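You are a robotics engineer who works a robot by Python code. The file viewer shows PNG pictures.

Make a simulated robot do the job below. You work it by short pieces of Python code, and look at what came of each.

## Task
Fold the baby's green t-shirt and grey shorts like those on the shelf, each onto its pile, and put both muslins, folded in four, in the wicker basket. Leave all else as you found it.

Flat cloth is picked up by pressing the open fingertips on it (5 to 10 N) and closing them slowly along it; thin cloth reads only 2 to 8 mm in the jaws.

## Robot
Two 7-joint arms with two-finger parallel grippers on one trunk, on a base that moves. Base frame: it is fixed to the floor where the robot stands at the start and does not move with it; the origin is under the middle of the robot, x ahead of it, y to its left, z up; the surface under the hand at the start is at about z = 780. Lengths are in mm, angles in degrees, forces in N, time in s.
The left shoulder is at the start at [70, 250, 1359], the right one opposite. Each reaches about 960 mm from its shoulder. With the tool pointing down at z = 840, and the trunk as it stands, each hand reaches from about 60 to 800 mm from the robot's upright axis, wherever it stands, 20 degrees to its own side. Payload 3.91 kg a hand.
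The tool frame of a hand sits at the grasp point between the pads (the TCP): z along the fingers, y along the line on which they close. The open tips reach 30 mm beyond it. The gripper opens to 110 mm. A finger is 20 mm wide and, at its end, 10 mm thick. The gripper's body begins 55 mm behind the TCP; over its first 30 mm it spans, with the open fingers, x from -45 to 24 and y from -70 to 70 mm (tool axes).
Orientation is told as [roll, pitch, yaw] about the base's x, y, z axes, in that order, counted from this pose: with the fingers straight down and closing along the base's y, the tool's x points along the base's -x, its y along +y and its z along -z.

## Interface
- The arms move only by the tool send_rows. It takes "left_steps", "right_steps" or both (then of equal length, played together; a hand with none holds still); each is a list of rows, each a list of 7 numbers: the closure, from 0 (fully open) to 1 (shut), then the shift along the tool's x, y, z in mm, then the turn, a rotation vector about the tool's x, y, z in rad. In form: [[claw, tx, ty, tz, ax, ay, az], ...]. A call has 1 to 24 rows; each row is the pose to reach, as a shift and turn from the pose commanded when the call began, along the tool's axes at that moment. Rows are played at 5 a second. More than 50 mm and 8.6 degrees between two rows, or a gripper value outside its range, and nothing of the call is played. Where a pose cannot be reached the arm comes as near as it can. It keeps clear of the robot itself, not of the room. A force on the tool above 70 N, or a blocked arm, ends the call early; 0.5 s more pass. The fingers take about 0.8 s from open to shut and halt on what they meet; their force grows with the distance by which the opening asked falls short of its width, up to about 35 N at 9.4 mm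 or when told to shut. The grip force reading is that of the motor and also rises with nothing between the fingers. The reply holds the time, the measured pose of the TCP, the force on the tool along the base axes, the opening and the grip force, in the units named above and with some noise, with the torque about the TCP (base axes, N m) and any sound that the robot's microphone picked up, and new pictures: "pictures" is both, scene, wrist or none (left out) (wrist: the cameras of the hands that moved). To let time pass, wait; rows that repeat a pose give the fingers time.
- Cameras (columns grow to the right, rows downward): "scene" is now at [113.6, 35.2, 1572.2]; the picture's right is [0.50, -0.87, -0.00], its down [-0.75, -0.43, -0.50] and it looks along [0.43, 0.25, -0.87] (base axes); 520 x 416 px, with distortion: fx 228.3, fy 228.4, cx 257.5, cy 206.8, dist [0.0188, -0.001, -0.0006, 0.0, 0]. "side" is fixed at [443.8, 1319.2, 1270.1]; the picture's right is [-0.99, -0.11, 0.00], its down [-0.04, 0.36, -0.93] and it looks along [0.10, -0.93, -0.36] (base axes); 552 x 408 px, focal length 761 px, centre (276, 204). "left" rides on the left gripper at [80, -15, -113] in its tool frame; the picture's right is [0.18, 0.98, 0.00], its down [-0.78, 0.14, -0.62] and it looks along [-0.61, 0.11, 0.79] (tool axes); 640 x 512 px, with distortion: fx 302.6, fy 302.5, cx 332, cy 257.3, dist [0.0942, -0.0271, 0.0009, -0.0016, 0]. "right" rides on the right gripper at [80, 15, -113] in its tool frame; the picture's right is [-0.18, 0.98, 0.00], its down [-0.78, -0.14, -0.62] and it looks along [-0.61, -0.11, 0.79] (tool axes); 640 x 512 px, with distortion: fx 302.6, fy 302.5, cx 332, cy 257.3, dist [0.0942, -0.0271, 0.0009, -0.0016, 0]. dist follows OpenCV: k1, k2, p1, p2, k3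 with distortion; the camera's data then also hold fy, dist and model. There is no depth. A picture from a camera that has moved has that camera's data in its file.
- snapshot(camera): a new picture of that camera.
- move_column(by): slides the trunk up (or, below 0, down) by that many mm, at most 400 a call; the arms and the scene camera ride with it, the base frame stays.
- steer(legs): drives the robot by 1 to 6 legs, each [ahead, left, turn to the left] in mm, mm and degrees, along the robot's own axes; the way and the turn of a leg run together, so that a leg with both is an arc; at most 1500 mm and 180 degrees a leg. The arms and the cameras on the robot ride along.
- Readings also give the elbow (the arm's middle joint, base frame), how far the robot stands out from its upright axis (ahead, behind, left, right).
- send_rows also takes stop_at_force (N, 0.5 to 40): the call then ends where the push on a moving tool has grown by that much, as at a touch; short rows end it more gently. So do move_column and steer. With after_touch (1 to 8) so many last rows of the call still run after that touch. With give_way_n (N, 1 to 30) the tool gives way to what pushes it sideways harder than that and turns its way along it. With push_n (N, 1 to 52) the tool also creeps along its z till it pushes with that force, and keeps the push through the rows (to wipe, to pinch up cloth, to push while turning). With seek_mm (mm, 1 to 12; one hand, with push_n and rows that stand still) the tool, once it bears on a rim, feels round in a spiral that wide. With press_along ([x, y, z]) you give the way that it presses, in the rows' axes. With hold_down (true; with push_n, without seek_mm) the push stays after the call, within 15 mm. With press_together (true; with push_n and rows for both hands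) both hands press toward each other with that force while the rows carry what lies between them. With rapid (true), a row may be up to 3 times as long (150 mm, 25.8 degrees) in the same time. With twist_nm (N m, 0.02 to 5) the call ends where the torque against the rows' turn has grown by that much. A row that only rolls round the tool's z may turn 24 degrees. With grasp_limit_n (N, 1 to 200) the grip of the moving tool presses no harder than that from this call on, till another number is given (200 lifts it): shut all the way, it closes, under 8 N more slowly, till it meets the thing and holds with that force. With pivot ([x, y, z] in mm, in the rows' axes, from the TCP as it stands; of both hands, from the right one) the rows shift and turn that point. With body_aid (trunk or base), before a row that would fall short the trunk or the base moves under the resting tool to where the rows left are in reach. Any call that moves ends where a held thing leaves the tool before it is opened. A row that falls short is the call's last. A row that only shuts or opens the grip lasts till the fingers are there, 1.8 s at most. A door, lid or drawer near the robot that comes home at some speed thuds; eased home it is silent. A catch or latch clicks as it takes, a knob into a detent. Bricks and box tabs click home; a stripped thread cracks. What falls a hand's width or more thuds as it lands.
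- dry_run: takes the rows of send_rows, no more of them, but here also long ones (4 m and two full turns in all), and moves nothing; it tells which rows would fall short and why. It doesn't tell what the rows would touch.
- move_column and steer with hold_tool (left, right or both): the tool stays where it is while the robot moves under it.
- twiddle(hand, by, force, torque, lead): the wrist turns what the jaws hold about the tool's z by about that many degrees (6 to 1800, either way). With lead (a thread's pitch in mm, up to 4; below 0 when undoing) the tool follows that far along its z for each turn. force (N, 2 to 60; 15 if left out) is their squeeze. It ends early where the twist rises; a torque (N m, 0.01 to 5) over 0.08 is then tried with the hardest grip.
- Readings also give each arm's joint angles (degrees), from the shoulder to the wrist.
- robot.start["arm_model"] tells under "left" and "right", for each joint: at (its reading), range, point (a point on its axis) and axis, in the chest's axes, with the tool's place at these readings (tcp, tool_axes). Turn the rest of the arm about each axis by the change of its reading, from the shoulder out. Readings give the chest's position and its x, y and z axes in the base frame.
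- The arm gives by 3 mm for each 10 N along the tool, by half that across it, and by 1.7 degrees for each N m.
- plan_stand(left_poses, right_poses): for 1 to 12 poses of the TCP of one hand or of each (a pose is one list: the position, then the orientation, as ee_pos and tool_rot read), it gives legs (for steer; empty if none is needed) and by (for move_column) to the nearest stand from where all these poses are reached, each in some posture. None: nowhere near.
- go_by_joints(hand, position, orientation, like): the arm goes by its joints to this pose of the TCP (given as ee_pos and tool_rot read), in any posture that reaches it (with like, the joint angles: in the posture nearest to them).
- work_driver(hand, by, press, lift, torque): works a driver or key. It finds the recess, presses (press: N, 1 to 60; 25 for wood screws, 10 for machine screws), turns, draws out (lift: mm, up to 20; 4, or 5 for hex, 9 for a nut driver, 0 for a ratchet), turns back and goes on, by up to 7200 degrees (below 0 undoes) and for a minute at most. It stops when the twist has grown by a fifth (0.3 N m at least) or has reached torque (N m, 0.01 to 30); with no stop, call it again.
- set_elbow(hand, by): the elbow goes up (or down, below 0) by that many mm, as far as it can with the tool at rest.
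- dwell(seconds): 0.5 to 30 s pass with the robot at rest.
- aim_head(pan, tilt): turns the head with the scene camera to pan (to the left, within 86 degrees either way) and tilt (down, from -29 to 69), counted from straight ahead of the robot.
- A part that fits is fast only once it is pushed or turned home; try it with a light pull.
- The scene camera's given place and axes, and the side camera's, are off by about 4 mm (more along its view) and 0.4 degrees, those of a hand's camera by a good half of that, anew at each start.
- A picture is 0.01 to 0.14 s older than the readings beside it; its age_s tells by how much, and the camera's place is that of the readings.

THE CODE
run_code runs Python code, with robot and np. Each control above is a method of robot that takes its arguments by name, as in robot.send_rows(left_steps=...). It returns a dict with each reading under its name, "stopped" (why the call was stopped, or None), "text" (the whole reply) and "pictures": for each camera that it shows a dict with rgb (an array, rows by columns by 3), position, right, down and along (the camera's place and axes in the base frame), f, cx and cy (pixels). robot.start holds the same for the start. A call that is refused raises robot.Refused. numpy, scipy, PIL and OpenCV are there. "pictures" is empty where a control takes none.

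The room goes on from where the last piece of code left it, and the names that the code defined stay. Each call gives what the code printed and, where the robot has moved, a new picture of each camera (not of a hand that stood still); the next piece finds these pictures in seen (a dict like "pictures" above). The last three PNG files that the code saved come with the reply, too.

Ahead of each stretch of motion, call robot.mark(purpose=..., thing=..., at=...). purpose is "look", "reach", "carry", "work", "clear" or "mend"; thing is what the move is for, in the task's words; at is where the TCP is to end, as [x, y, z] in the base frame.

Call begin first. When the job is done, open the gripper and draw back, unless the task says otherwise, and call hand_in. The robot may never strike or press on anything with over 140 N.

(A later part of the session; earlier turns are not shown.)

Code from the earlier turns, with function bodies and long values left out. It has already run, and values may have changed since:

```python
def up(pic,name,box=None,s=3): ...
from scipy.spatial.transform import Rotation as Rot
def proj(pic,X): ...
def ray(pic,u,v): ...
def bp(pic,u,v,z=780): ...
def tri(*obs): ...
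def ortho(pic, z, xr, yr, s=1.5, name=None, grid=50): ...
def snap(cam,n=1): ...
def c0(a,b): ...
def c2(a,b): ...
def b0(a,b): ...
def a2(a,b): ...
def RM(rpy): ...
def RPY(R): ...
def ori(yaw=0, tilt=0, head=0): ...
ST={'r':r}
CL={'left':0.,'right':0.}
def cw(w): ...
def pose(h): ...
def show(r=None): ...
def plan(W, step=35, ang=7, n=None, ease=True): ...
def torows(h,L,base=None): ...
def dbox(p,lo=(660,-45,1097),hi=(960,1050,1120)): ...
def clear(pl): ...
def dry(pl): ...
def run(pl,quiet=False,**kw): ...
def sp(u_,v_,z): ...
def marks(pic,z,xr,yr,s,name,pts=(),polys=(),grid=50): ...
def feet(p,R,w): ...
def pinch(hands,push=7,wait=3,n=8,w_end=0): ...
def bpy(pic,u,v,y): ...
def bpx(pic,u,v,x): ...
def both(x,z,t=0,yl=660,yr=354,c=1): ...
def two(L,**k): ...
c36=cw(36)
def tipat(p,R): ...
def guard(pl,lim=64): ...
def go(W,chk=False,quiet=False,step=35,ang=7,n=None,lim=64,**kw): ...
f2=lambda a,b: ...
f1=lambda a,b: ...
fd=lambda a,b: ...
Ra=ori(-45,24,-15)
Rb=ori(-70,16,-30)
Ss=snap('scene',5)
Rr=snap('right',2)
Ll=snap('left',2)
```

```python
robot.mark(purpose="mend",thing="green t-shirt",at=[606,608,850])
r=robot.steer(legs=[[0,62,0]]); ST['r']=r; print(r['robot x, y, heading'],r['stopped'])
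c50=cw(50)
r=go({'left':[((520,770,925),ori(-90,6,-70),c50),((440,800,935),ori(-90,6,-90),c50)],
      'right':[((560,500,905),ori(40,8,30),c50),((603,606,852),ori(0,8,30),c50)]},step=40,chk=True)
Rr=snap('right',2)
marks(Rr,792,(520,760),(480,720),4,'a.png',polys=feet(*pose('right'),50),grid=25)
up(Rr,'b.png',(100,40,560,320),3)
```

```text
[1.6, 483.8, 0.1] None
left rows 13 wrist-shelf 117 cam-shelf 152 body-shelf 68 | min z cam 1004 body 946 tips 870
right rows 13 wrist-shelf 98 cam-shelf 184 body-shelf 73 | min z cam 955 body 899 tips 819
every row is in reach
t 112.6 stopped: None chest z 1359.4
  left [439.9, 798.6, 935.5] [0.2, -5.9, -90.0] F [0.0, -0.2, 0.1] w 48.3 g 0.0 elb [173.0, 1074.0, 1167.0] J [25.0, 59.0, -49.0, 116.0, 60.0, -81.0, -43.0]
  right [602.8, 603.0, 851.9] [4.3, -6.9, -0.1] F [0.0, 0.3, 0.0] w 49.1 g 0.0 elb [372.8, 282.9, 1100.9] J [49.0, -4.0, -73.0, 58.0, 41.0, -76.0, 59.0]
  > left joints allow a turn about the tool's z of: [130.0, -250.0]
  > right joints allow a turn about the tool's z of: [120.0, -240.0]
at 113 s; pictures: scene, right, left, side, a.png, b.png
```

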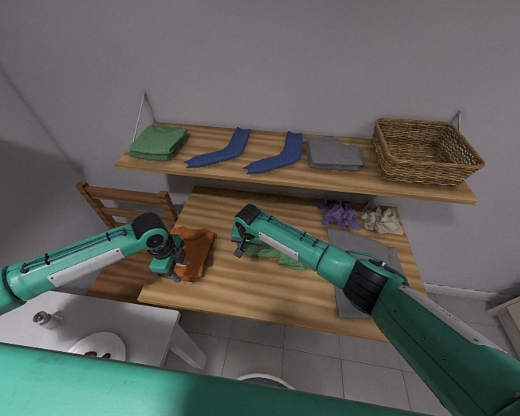

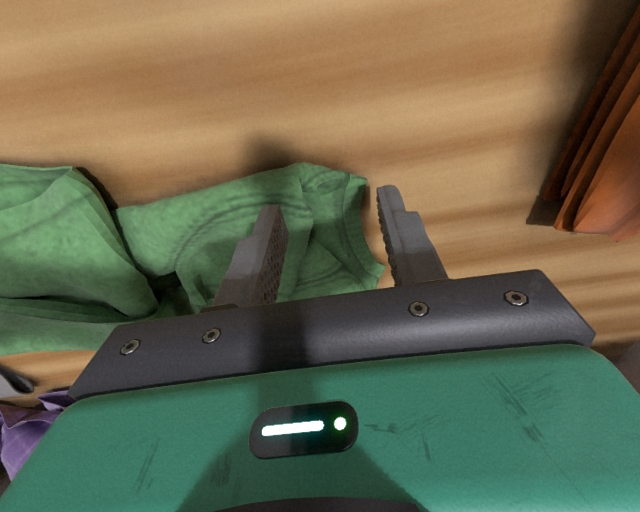

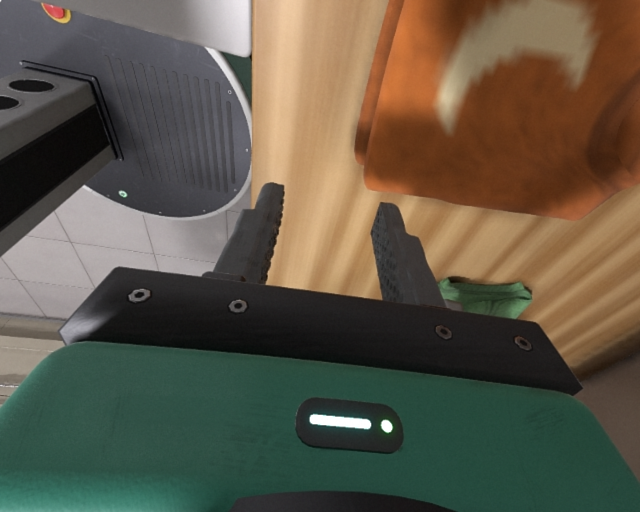

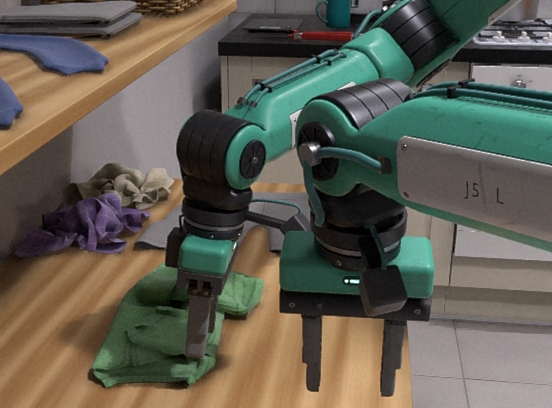

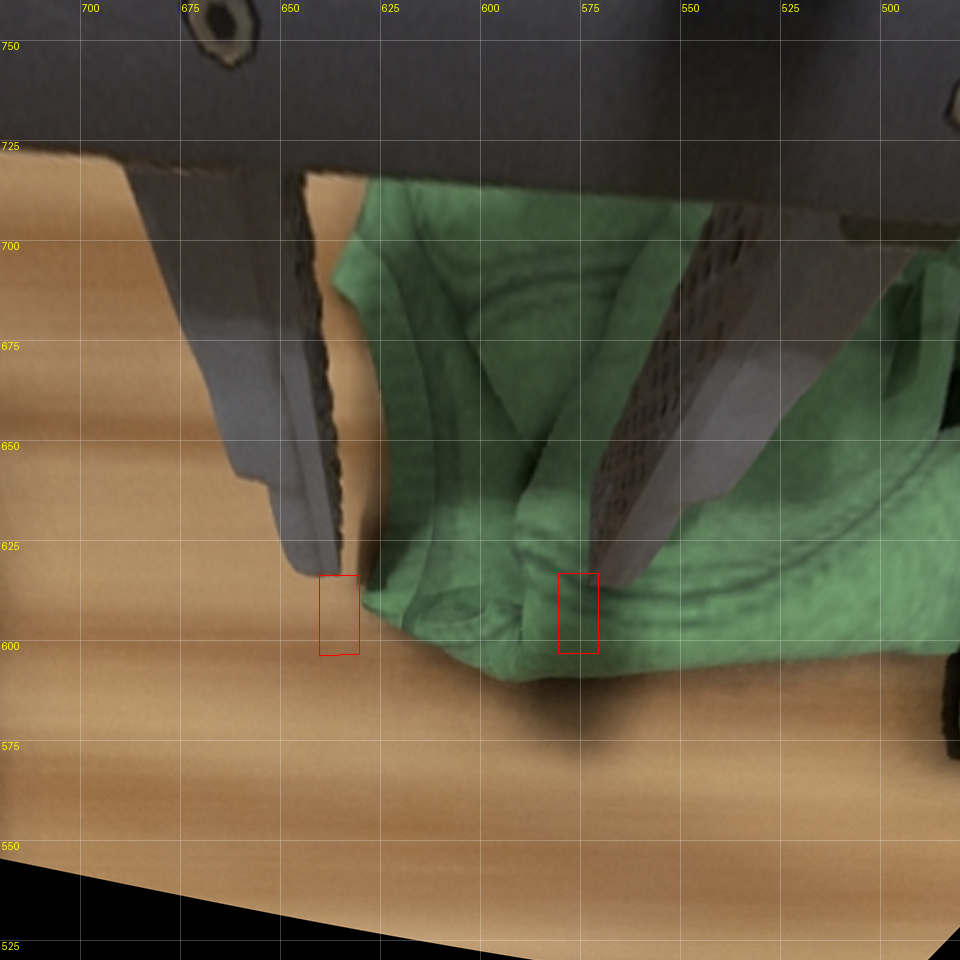

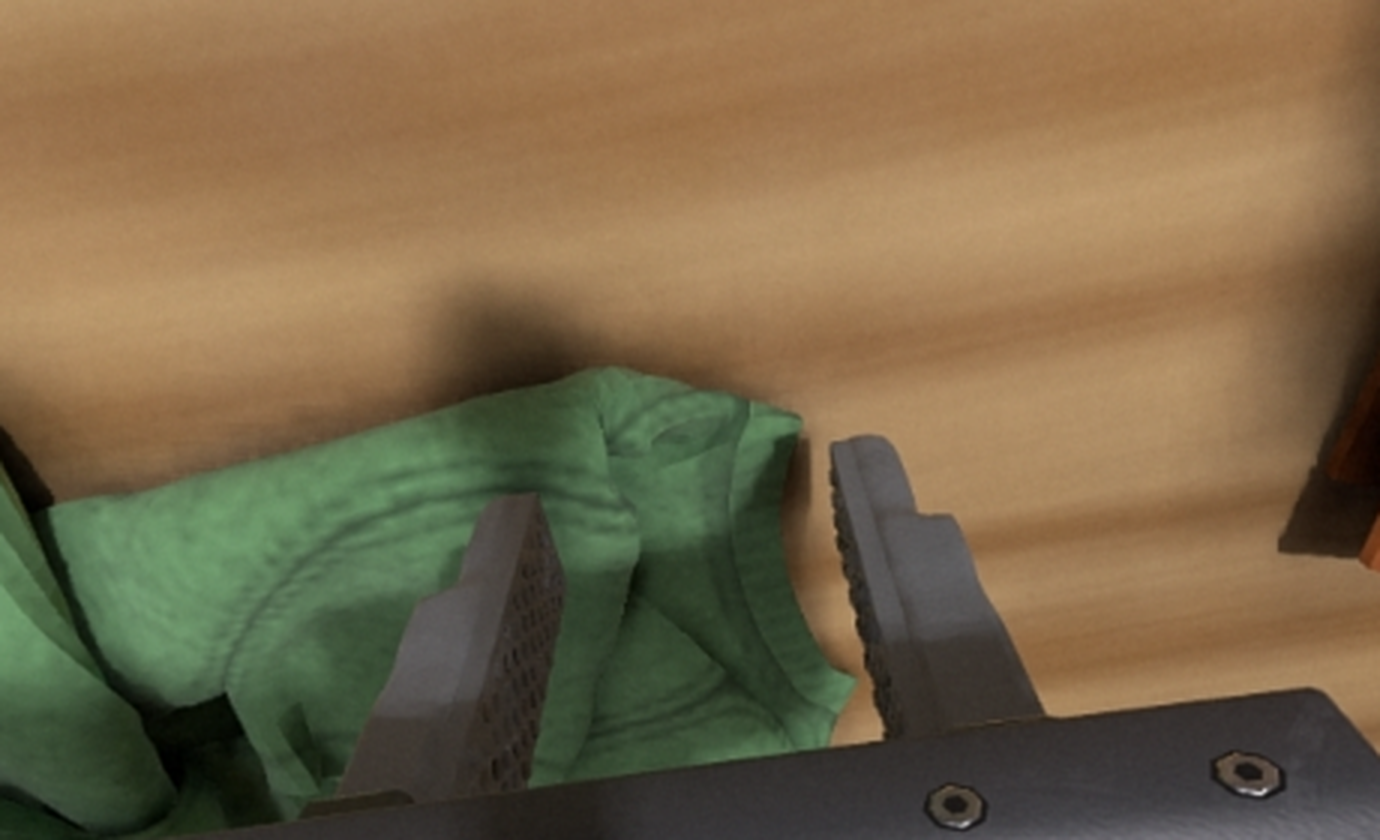

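```python
Ra=ori(0,3,0)
go({'right':[(tipat((608,601,812),Ra),Ra,cw(60)),(tipat((608,601,792),Ra),Ra,cw(60))]},quiet=True,step=18)
r=pinch(['right'],push=7,wait=5,n=10)
up(snap('right',2),'b.png',(100,40,560,320),3)
up(snap('side',2),'c.png',(55,220,315,408),5)
```

```text
t 128.4 stopped: None chest z 1359.4
  left [439.7, 798.5, 935.6] [0.2, -5.9, -90.0] F [0.1, 0.1, -0.2] w 48.3 g 0.2 elb [173.0, 1074.0, 1167.0] J [25.0, 59.0, -49.0, 116.0, 60.0, -81.0, -43.0]
  right [606.8, 601.7, 813.1] [-0.3, -2.9, 0.0] F [0.9, -0.1, 6.9] w 7.6 g 8.4 elb [368.0, 325.9, 1106.9] J [49.0, -10.0, -73.0, 44.0, 42.0, -74.0, 54.0]
  > right joints allow a turn about the tool's z of: [120.0, -230.0]
at 128 s; pictures: scene, right, side, b.png, c.png
```

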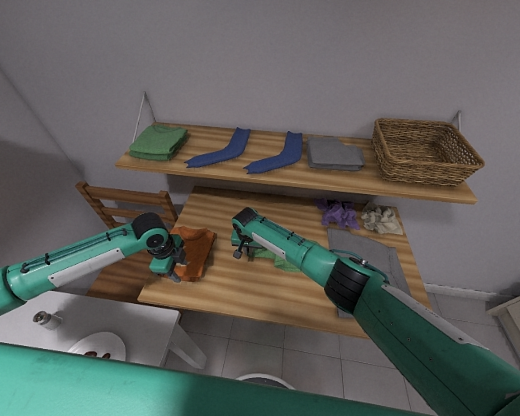

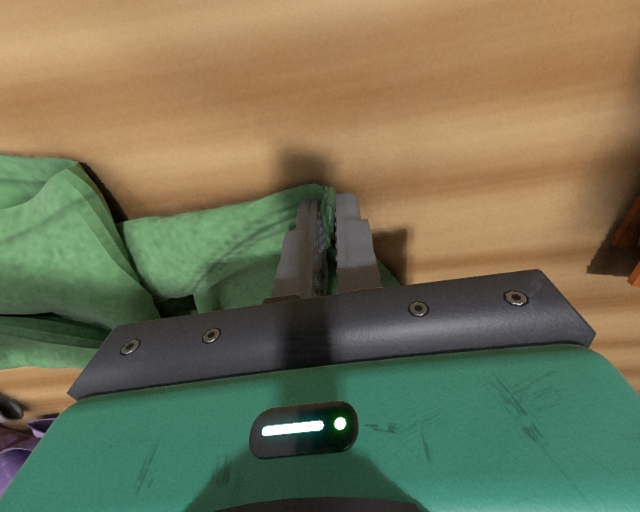

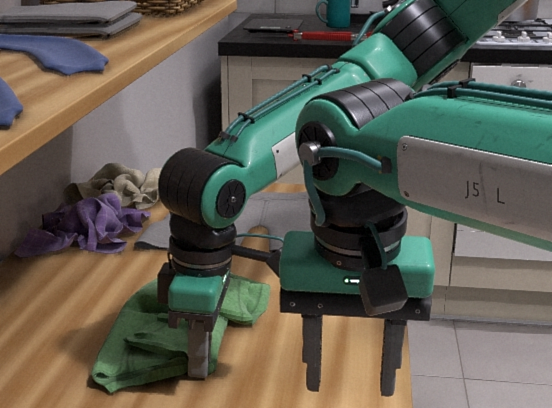

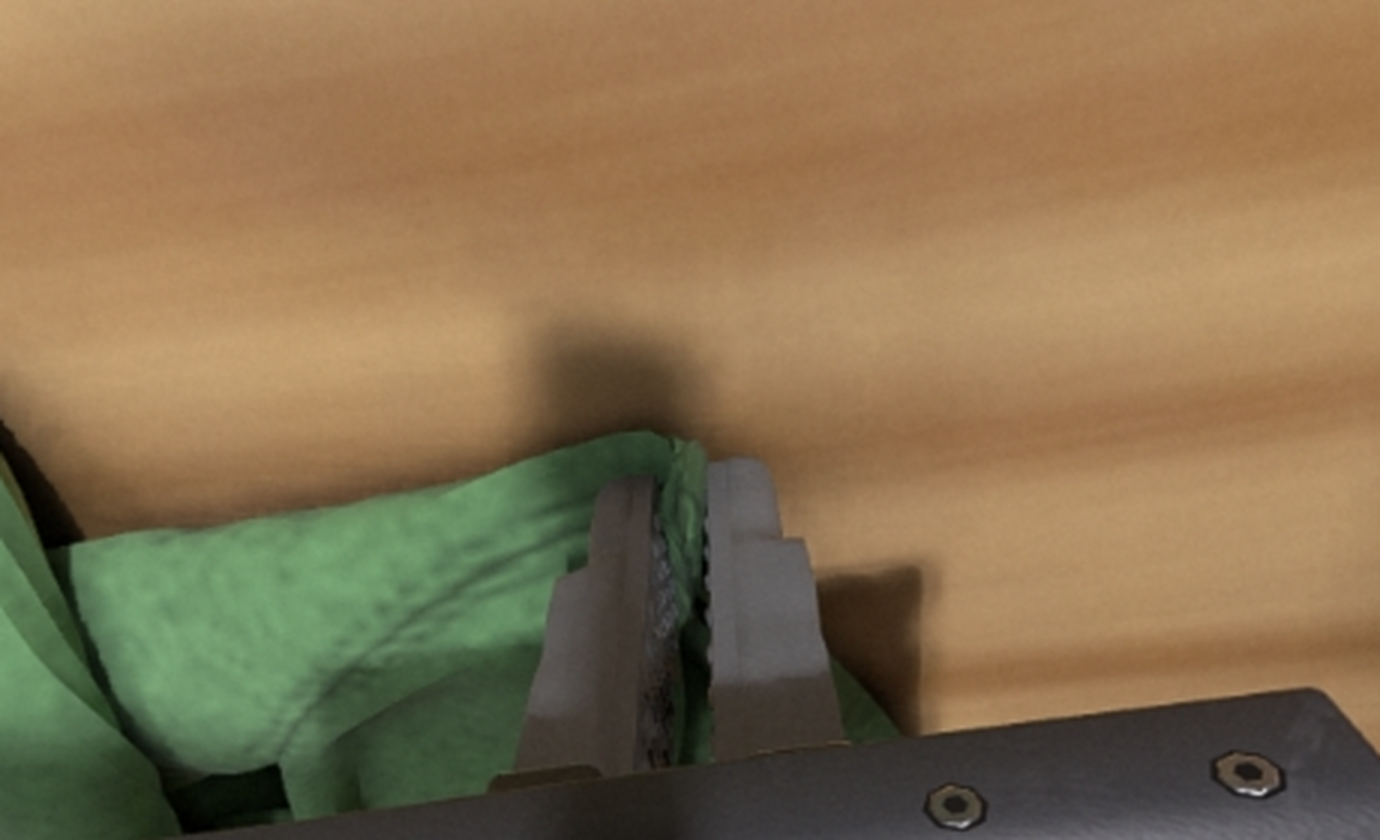

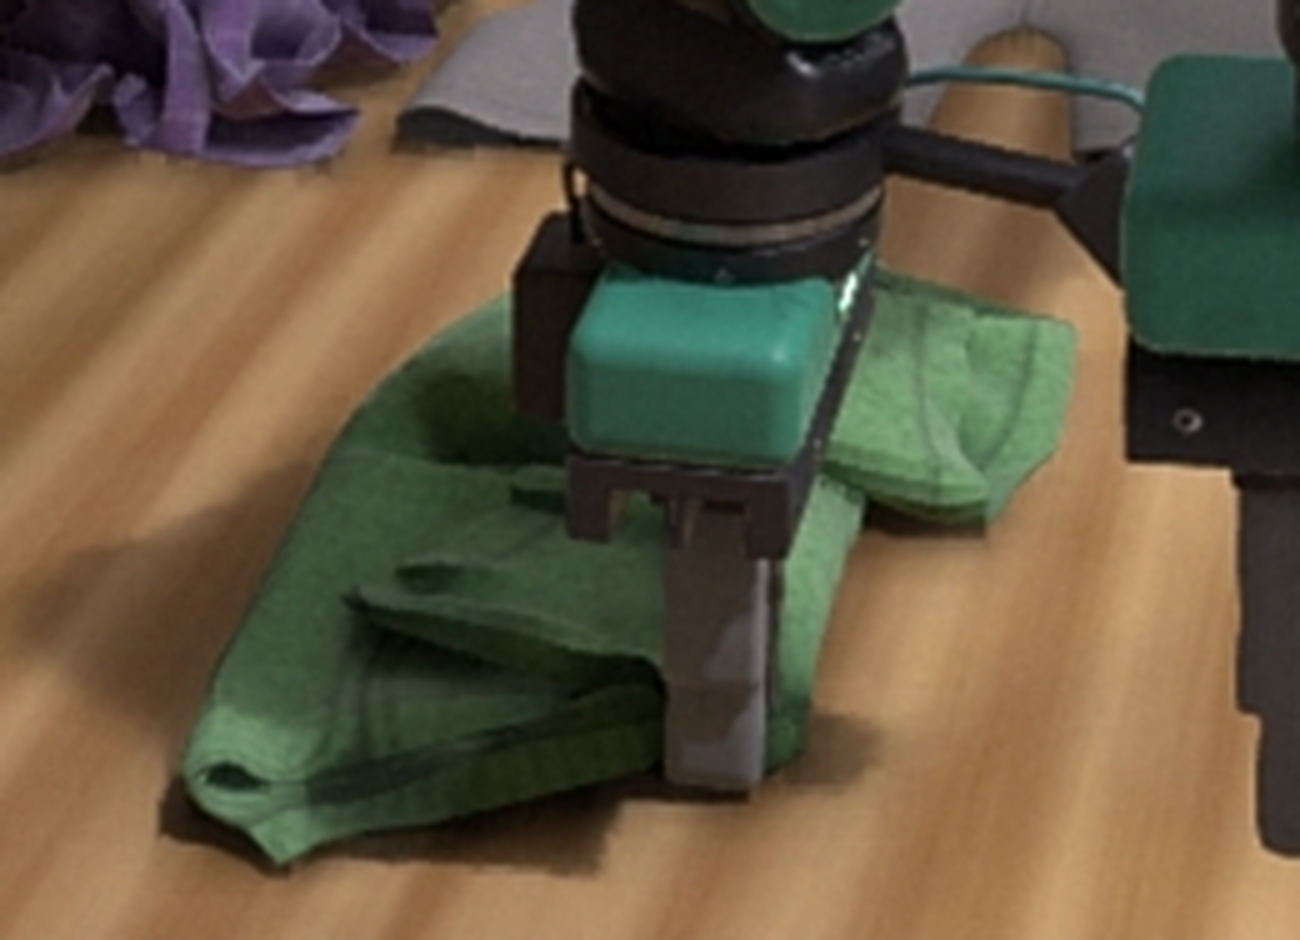

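```python
W=[((595,612,822),ori(12,2),1),((555,612,822),ori(38),1),((495,578,822),ori(68),1),((440,525,822),ori(92,3,90),1),((412,490,822),ori(98,7,90),1)]
r=go({'right':W},step=22,ang=6,chk=True)
ortho(snap('scene',4),792,(340,780),(330,760),2.6,'a.png',25)
up(snap('side',2),'c.png',(140,200,440,408),4.4)
```

```text
right rows 19 wrist-shelf 110 cam-shelf 222 body-shelf 154 | min z cam 924 body 869 tips 786
every row is in reach
t 133.4 stopped: None chest z 1359.5
  left [439.9, 798.5, 935.5] [0.2, -5.9, -90.0] F [0.1, -0.1, -0.1] w 48.3 g 0.1 elb [173.0, 1074.0, 1167.0] J [25.0, 59.0, -49.0, 116.0, 60.0, -81.0, -44.0]
  right [412.0, 490.0, 817.3] [-1.2, -6.9, 97.9] F [-0.2, 0.1, 0.7] w 6.5 g 4.8 elb [346.0, 112.0, 1098.0] J [47.0, 21.0, -94.0, 97.0, 47.0, -71.0, -16.0]
  > right joints allow a turn about the tool's z of: [240.0, -190.0]
at 133 s; pictures: scene, right, side, a.png, c.png
```

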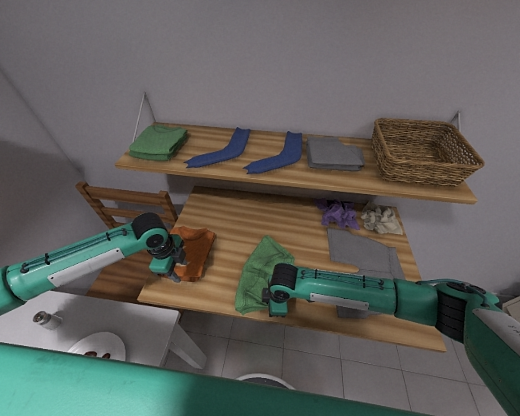

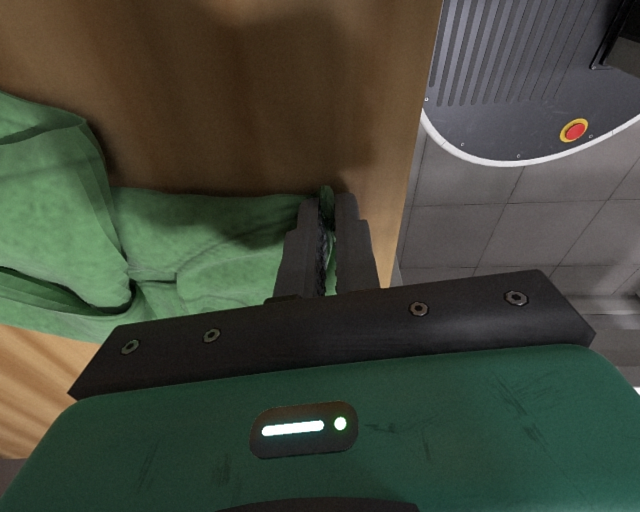

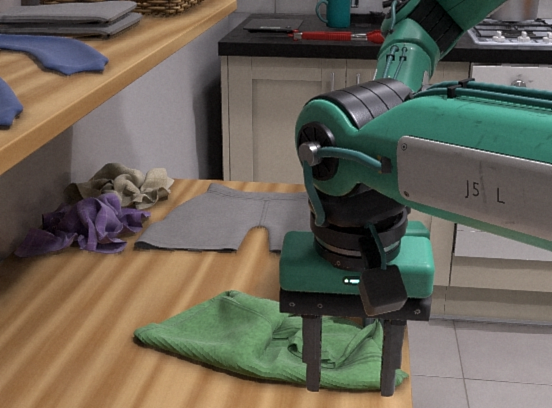

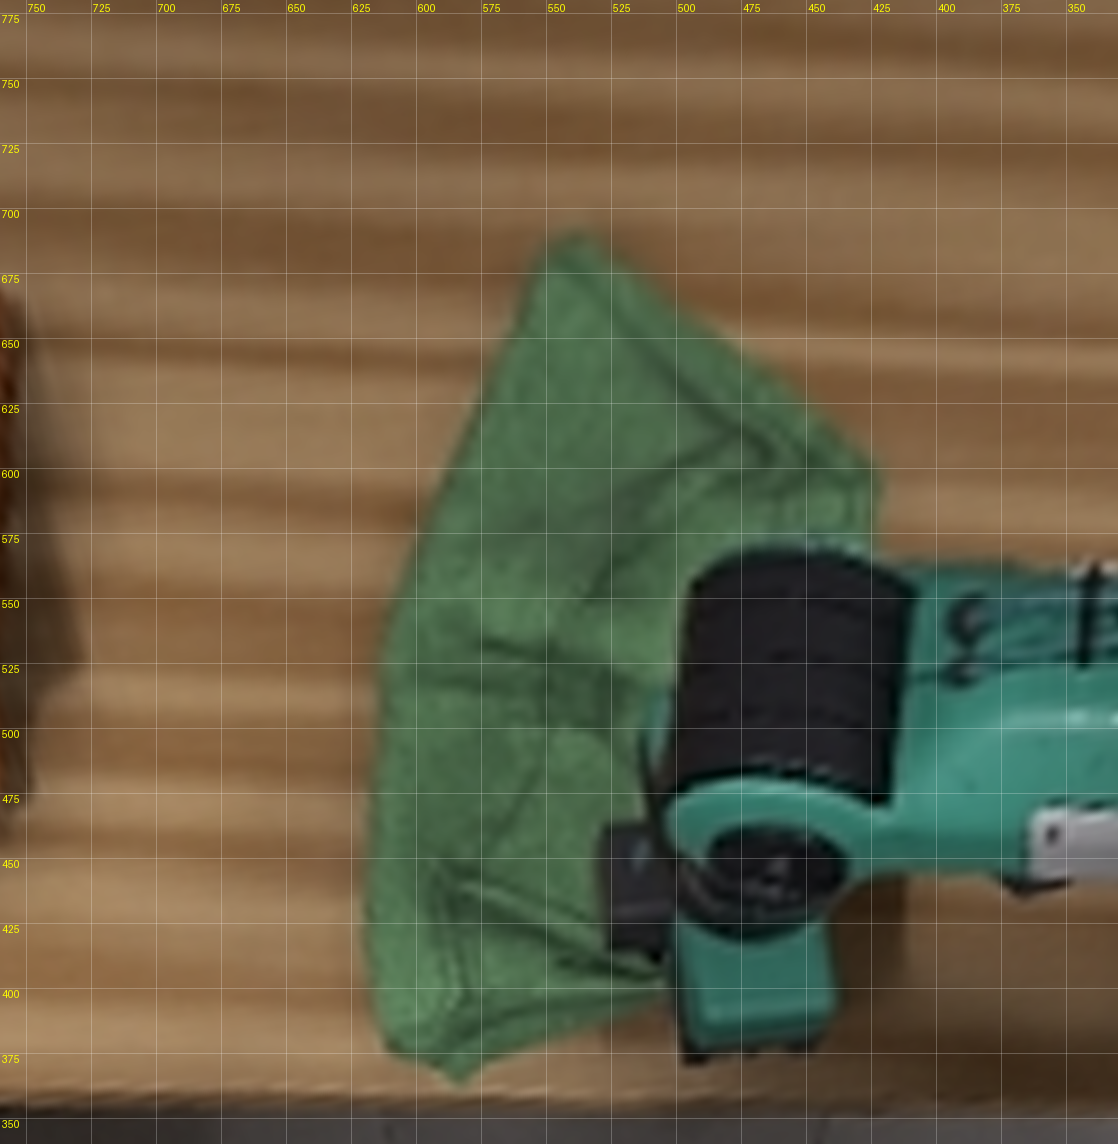

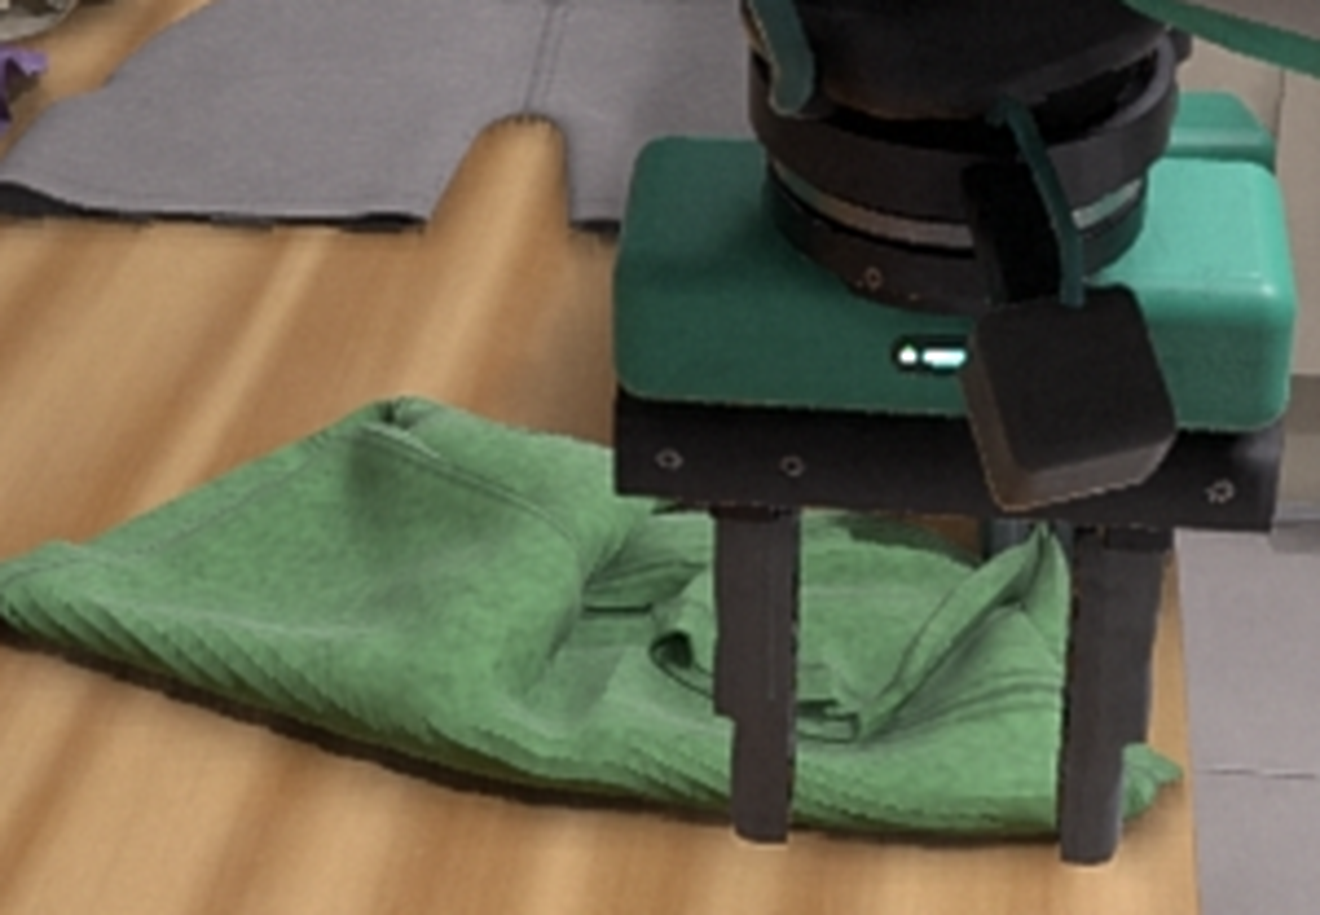

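```python
OFF={'left':0.,'right':0.}
_pose=pose
def torows(h,L,base=None):
    p,R=base or pose(h); p=p+R[:,2]*OFF[h]
    return [[float(np.clip(c,0,1))]+(R.T@(q-p)).tolist()+Rot.from_matrix(R.T@Q).as_rotvec().tolist() for q,Q,c in L]
def run(pl,quiet=False,**kw):
    N=len(next(iter(pl.values()))); k=int(np.ceil(N/24)); cuts=np.linspace(0,N,k+1).round().astype(int)
    for a,b in zip(cuts[:-1],cuts[1:]):
        args={h+'_steps':torows(h,L[a:b]) for h,L in pl.items()}
        r=robot.send_rows(pictures='none',**args,**kw); ST['r']=r
        for h,L in pl.items():
            CL[h]=float(L[b-1][2]); OFF[h]=0.62*kw.get('push_n',0)
        if r['stopped']: break
    if not quiet or r['stopped']: show()
    return r
Ra=ori(-90,7,-90); c58=cw(58)
r=go({'left':[((420,690,905),Ra,c58),(tipat((393,603,822),Ra),Ra,c58)]},chk=True)
Ll=snap('left',2)
marks(Ll,792,(320,560),(480,720),4,'a.png',polys=feet(*pose('left'),58),grid=25)
```

```text
left rows 8 wrist-shelf 223 cam-shelf 245 body-shelf 158 | min z cam 954 body 903 tips 821
every row is in reach
t 135.4 stopped: None chest z 1359.7
  left [392.5, 606.0, 851.3] [0.0, -6.9, -89.8] F [0.1, -0.2, -0.1] w 57.3 g 0.1 elb [209.1, 952.0, 1051.0] J [22.0, 35.0, -62.0, 112.0, 39.0, -85.0, -27.0]
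  right [412.1, 489.6, 817.3] [-1.2, -6.9, 97.9] F [0.0, 0.3, 0.7] w 6.5 g 4.3 elb [346.0, 112.0, 1098.0] J [47.0, 21.0, -94.0, 97.0, 47.0, -71.0, -16.0]
  > left joints allow a turn about the tool's z of: [190.0, -170.0]
at 135 s; pictures: scene, left, side, a.png
```

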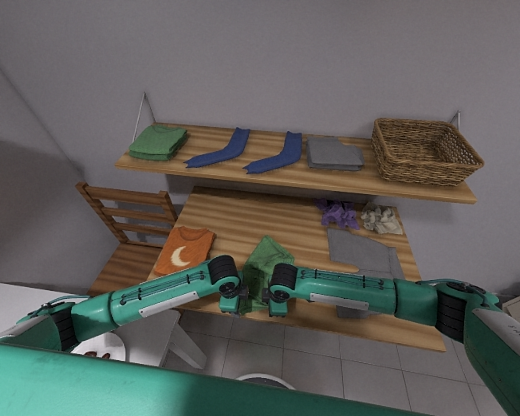

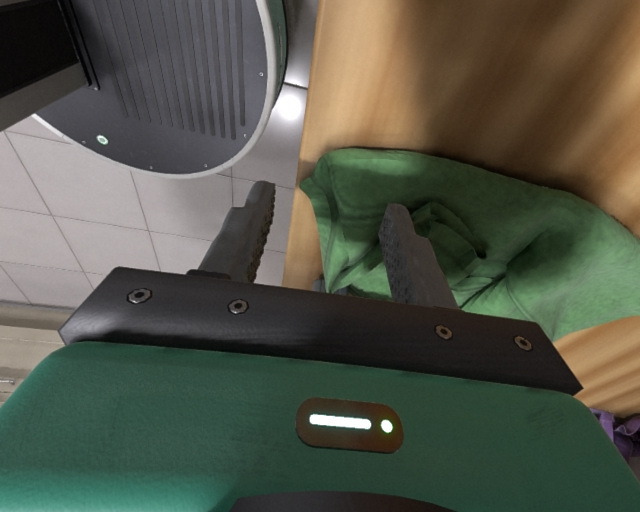

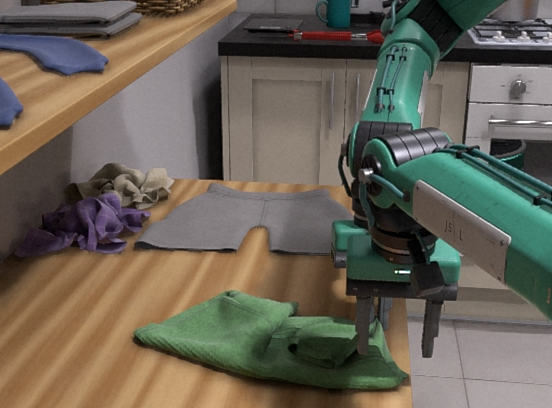

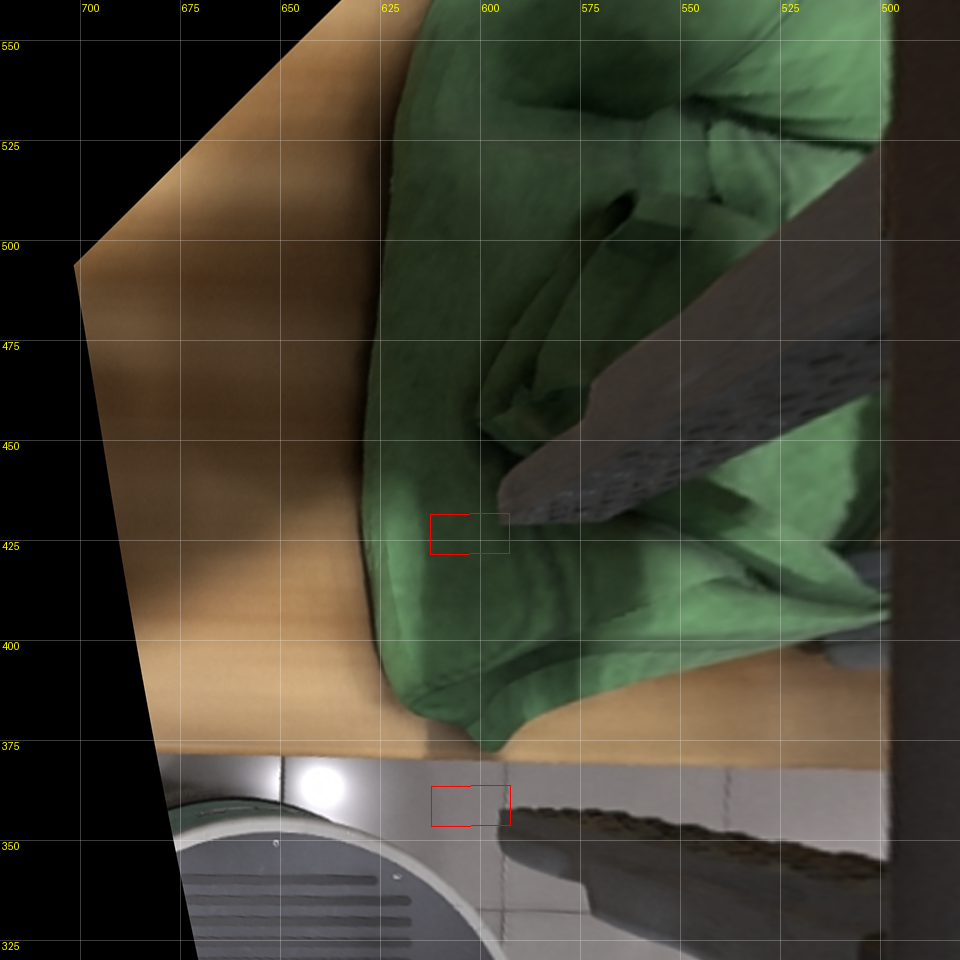

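```python
Ra=ori(-90,6,-90)
go({'left':[(tipat((401,610,794),Ra),Ra,cw(55))]},quiet=True,step=14)
r=pinch(['left'],push=7,wait=5,n=10)
up(snap('left',2),'b.png',(150,80,640,340),2.8)
up(snap('side',2),'c.png',(120,220,450,408),4)
```

```text
t 146.6 stopped: None chest z 1359.7
  left [401.5, 611.5, 814.3] [0.3, -6.2, -90.4] F [1.5, -0.2, 7.0] w 7.3 g 5.3 elb [206.0, 946.1, 1046.0] J [22.0, 34.0, -63.0, 106.0, 37.0, -80.0, -30.0]
  right [412.0, 489.5, 817.3] [-1.2, -6.9, 97.9] F [0.2, 0.3, 0.4] w 6.5 g 4.0 elb [346.0, 112.0, 1098.0] J [47.0, 21.0, -94.0, 97.0, 47.0, -71.0, -16.0]
  > left joints allow a turn about the tool's z of: [190.0, -210.0]
at 147 s; pictures: scene, left, side, b.png, c.png
```

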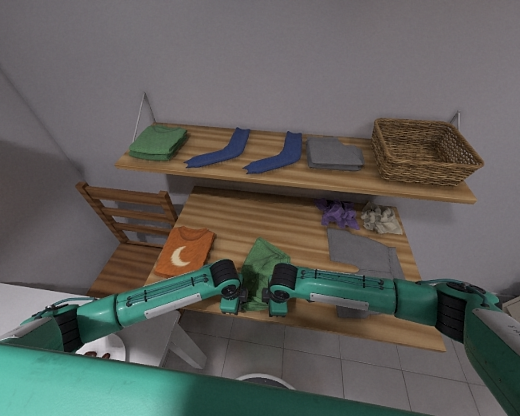

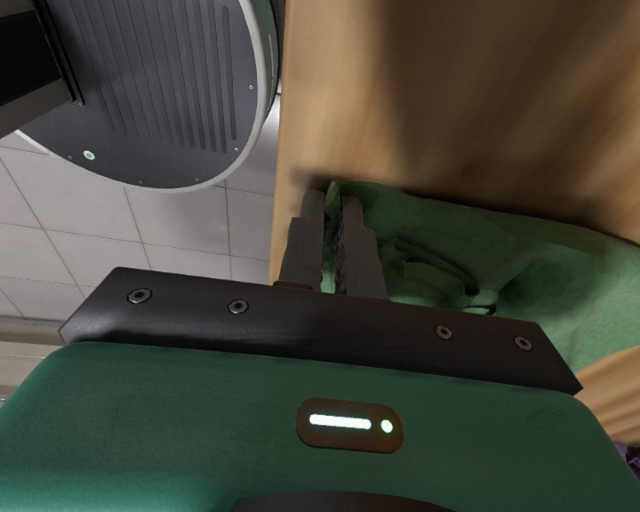

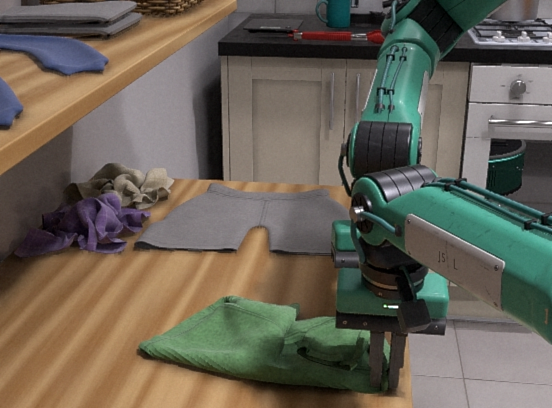

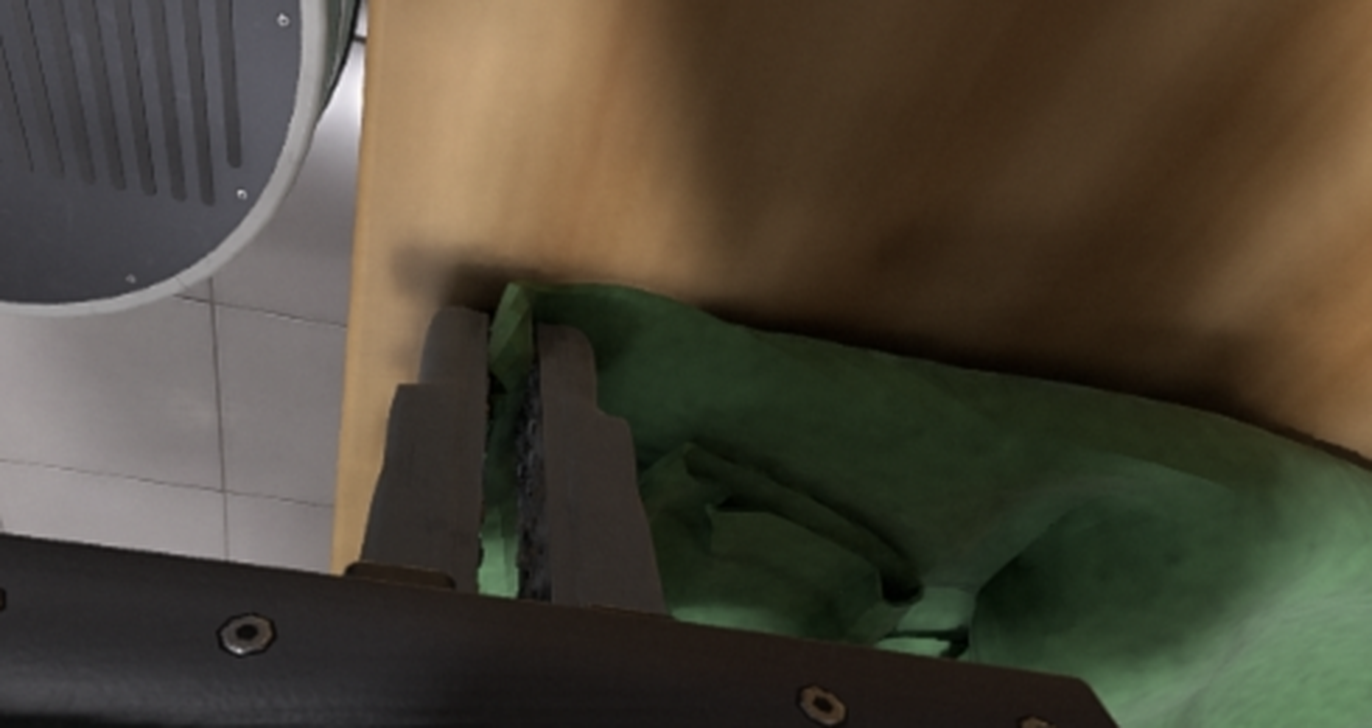

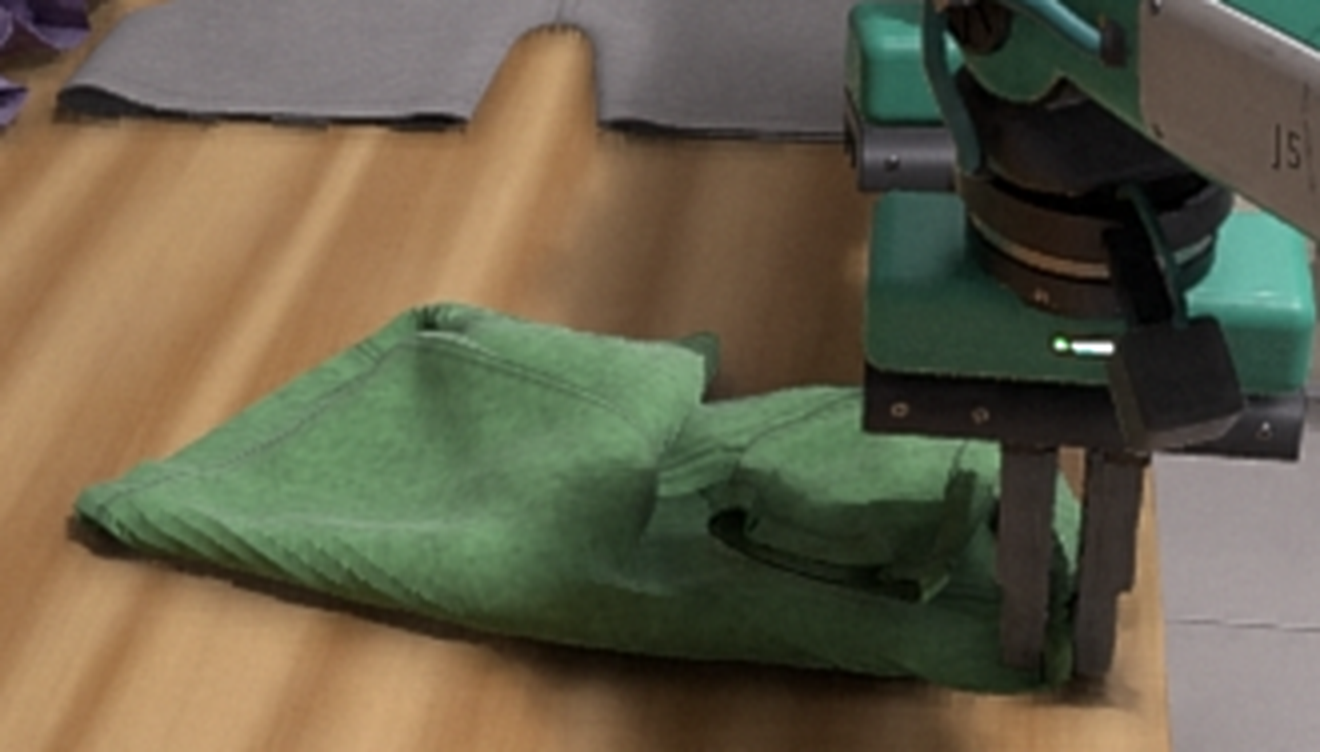

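```python
def pair(x,z,yc=551,sep=115,t=0,out=6.5,c=1):
    # both hands side by side, tips at x,z; t = lean of the fingers toward +x
    Rl=Rot.from_euler('y',-t,degrees=True).as_matrix()@ori(-90,out,-90); Rr_=Rot.from_euler('y',-t,degrees=True).as_matrix()@ori(90,out,90)
    return (tipat((x,yc+sep/2,z),Rl),Rl,c),(tipat((x,yc-sep/2,z),Rr_),Rr_,c)
def go2(L,**k): return go({'left':[a for a,b in L],'right':[b for a,b in L]},**k)
robot.mark(purpose="mend",thing="green t-shirt",at=[500,612,1145])
r=go2([pair(425,860),pair(475,1000),pair(500,1115)],step=28,chk=True)
robot.dwell(seconds=1)
up(snap('side',2),'a.png',(170,0,420,408),3)
up(snap('scene',4),'b.png',(190,200,330,320),9)
```

```text
left rows 14 wrist-shelf 206 cam-shelf 197 body-shelf 103 | min z cam 931 body 879 tips 796
right rows 14 wrist-shelf 206 cam-shelf 197 body-shelf 103 | min z cam 932 body 880 tips 798
every row is in reach
t 150.1 stopped: None chest z 1360.0
  left [502.0, 612.2, 1146.1] [-0.2, -6.4, -89.9] F [0.1, -0.3, -0.1] w 4.0 g 34.4 elb [374.0, 966.0, 1232.1] J [66.0, 37.0, -64.0, 116.0, 79.0, -101.0, -17.0]
  right [500.9, 489.9, 1144.7] [0.2, -6.8, 89.9] F [0.0, 0.3, -0.3] w 6.5 g 4.1 elb [432.1, 114.0, 1242.0] J [71.0, 21.0, -72.0, 108.0, 77.0, -99.0, -7.0]
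  > left joints allow a turn about the tool's z of: [150.0, -190.0]
  > right joints allow a turn about the tool's z of: [180.0, -160.0]
at 152 s; pictures: scene, right, left, side, a.png, b.png
```

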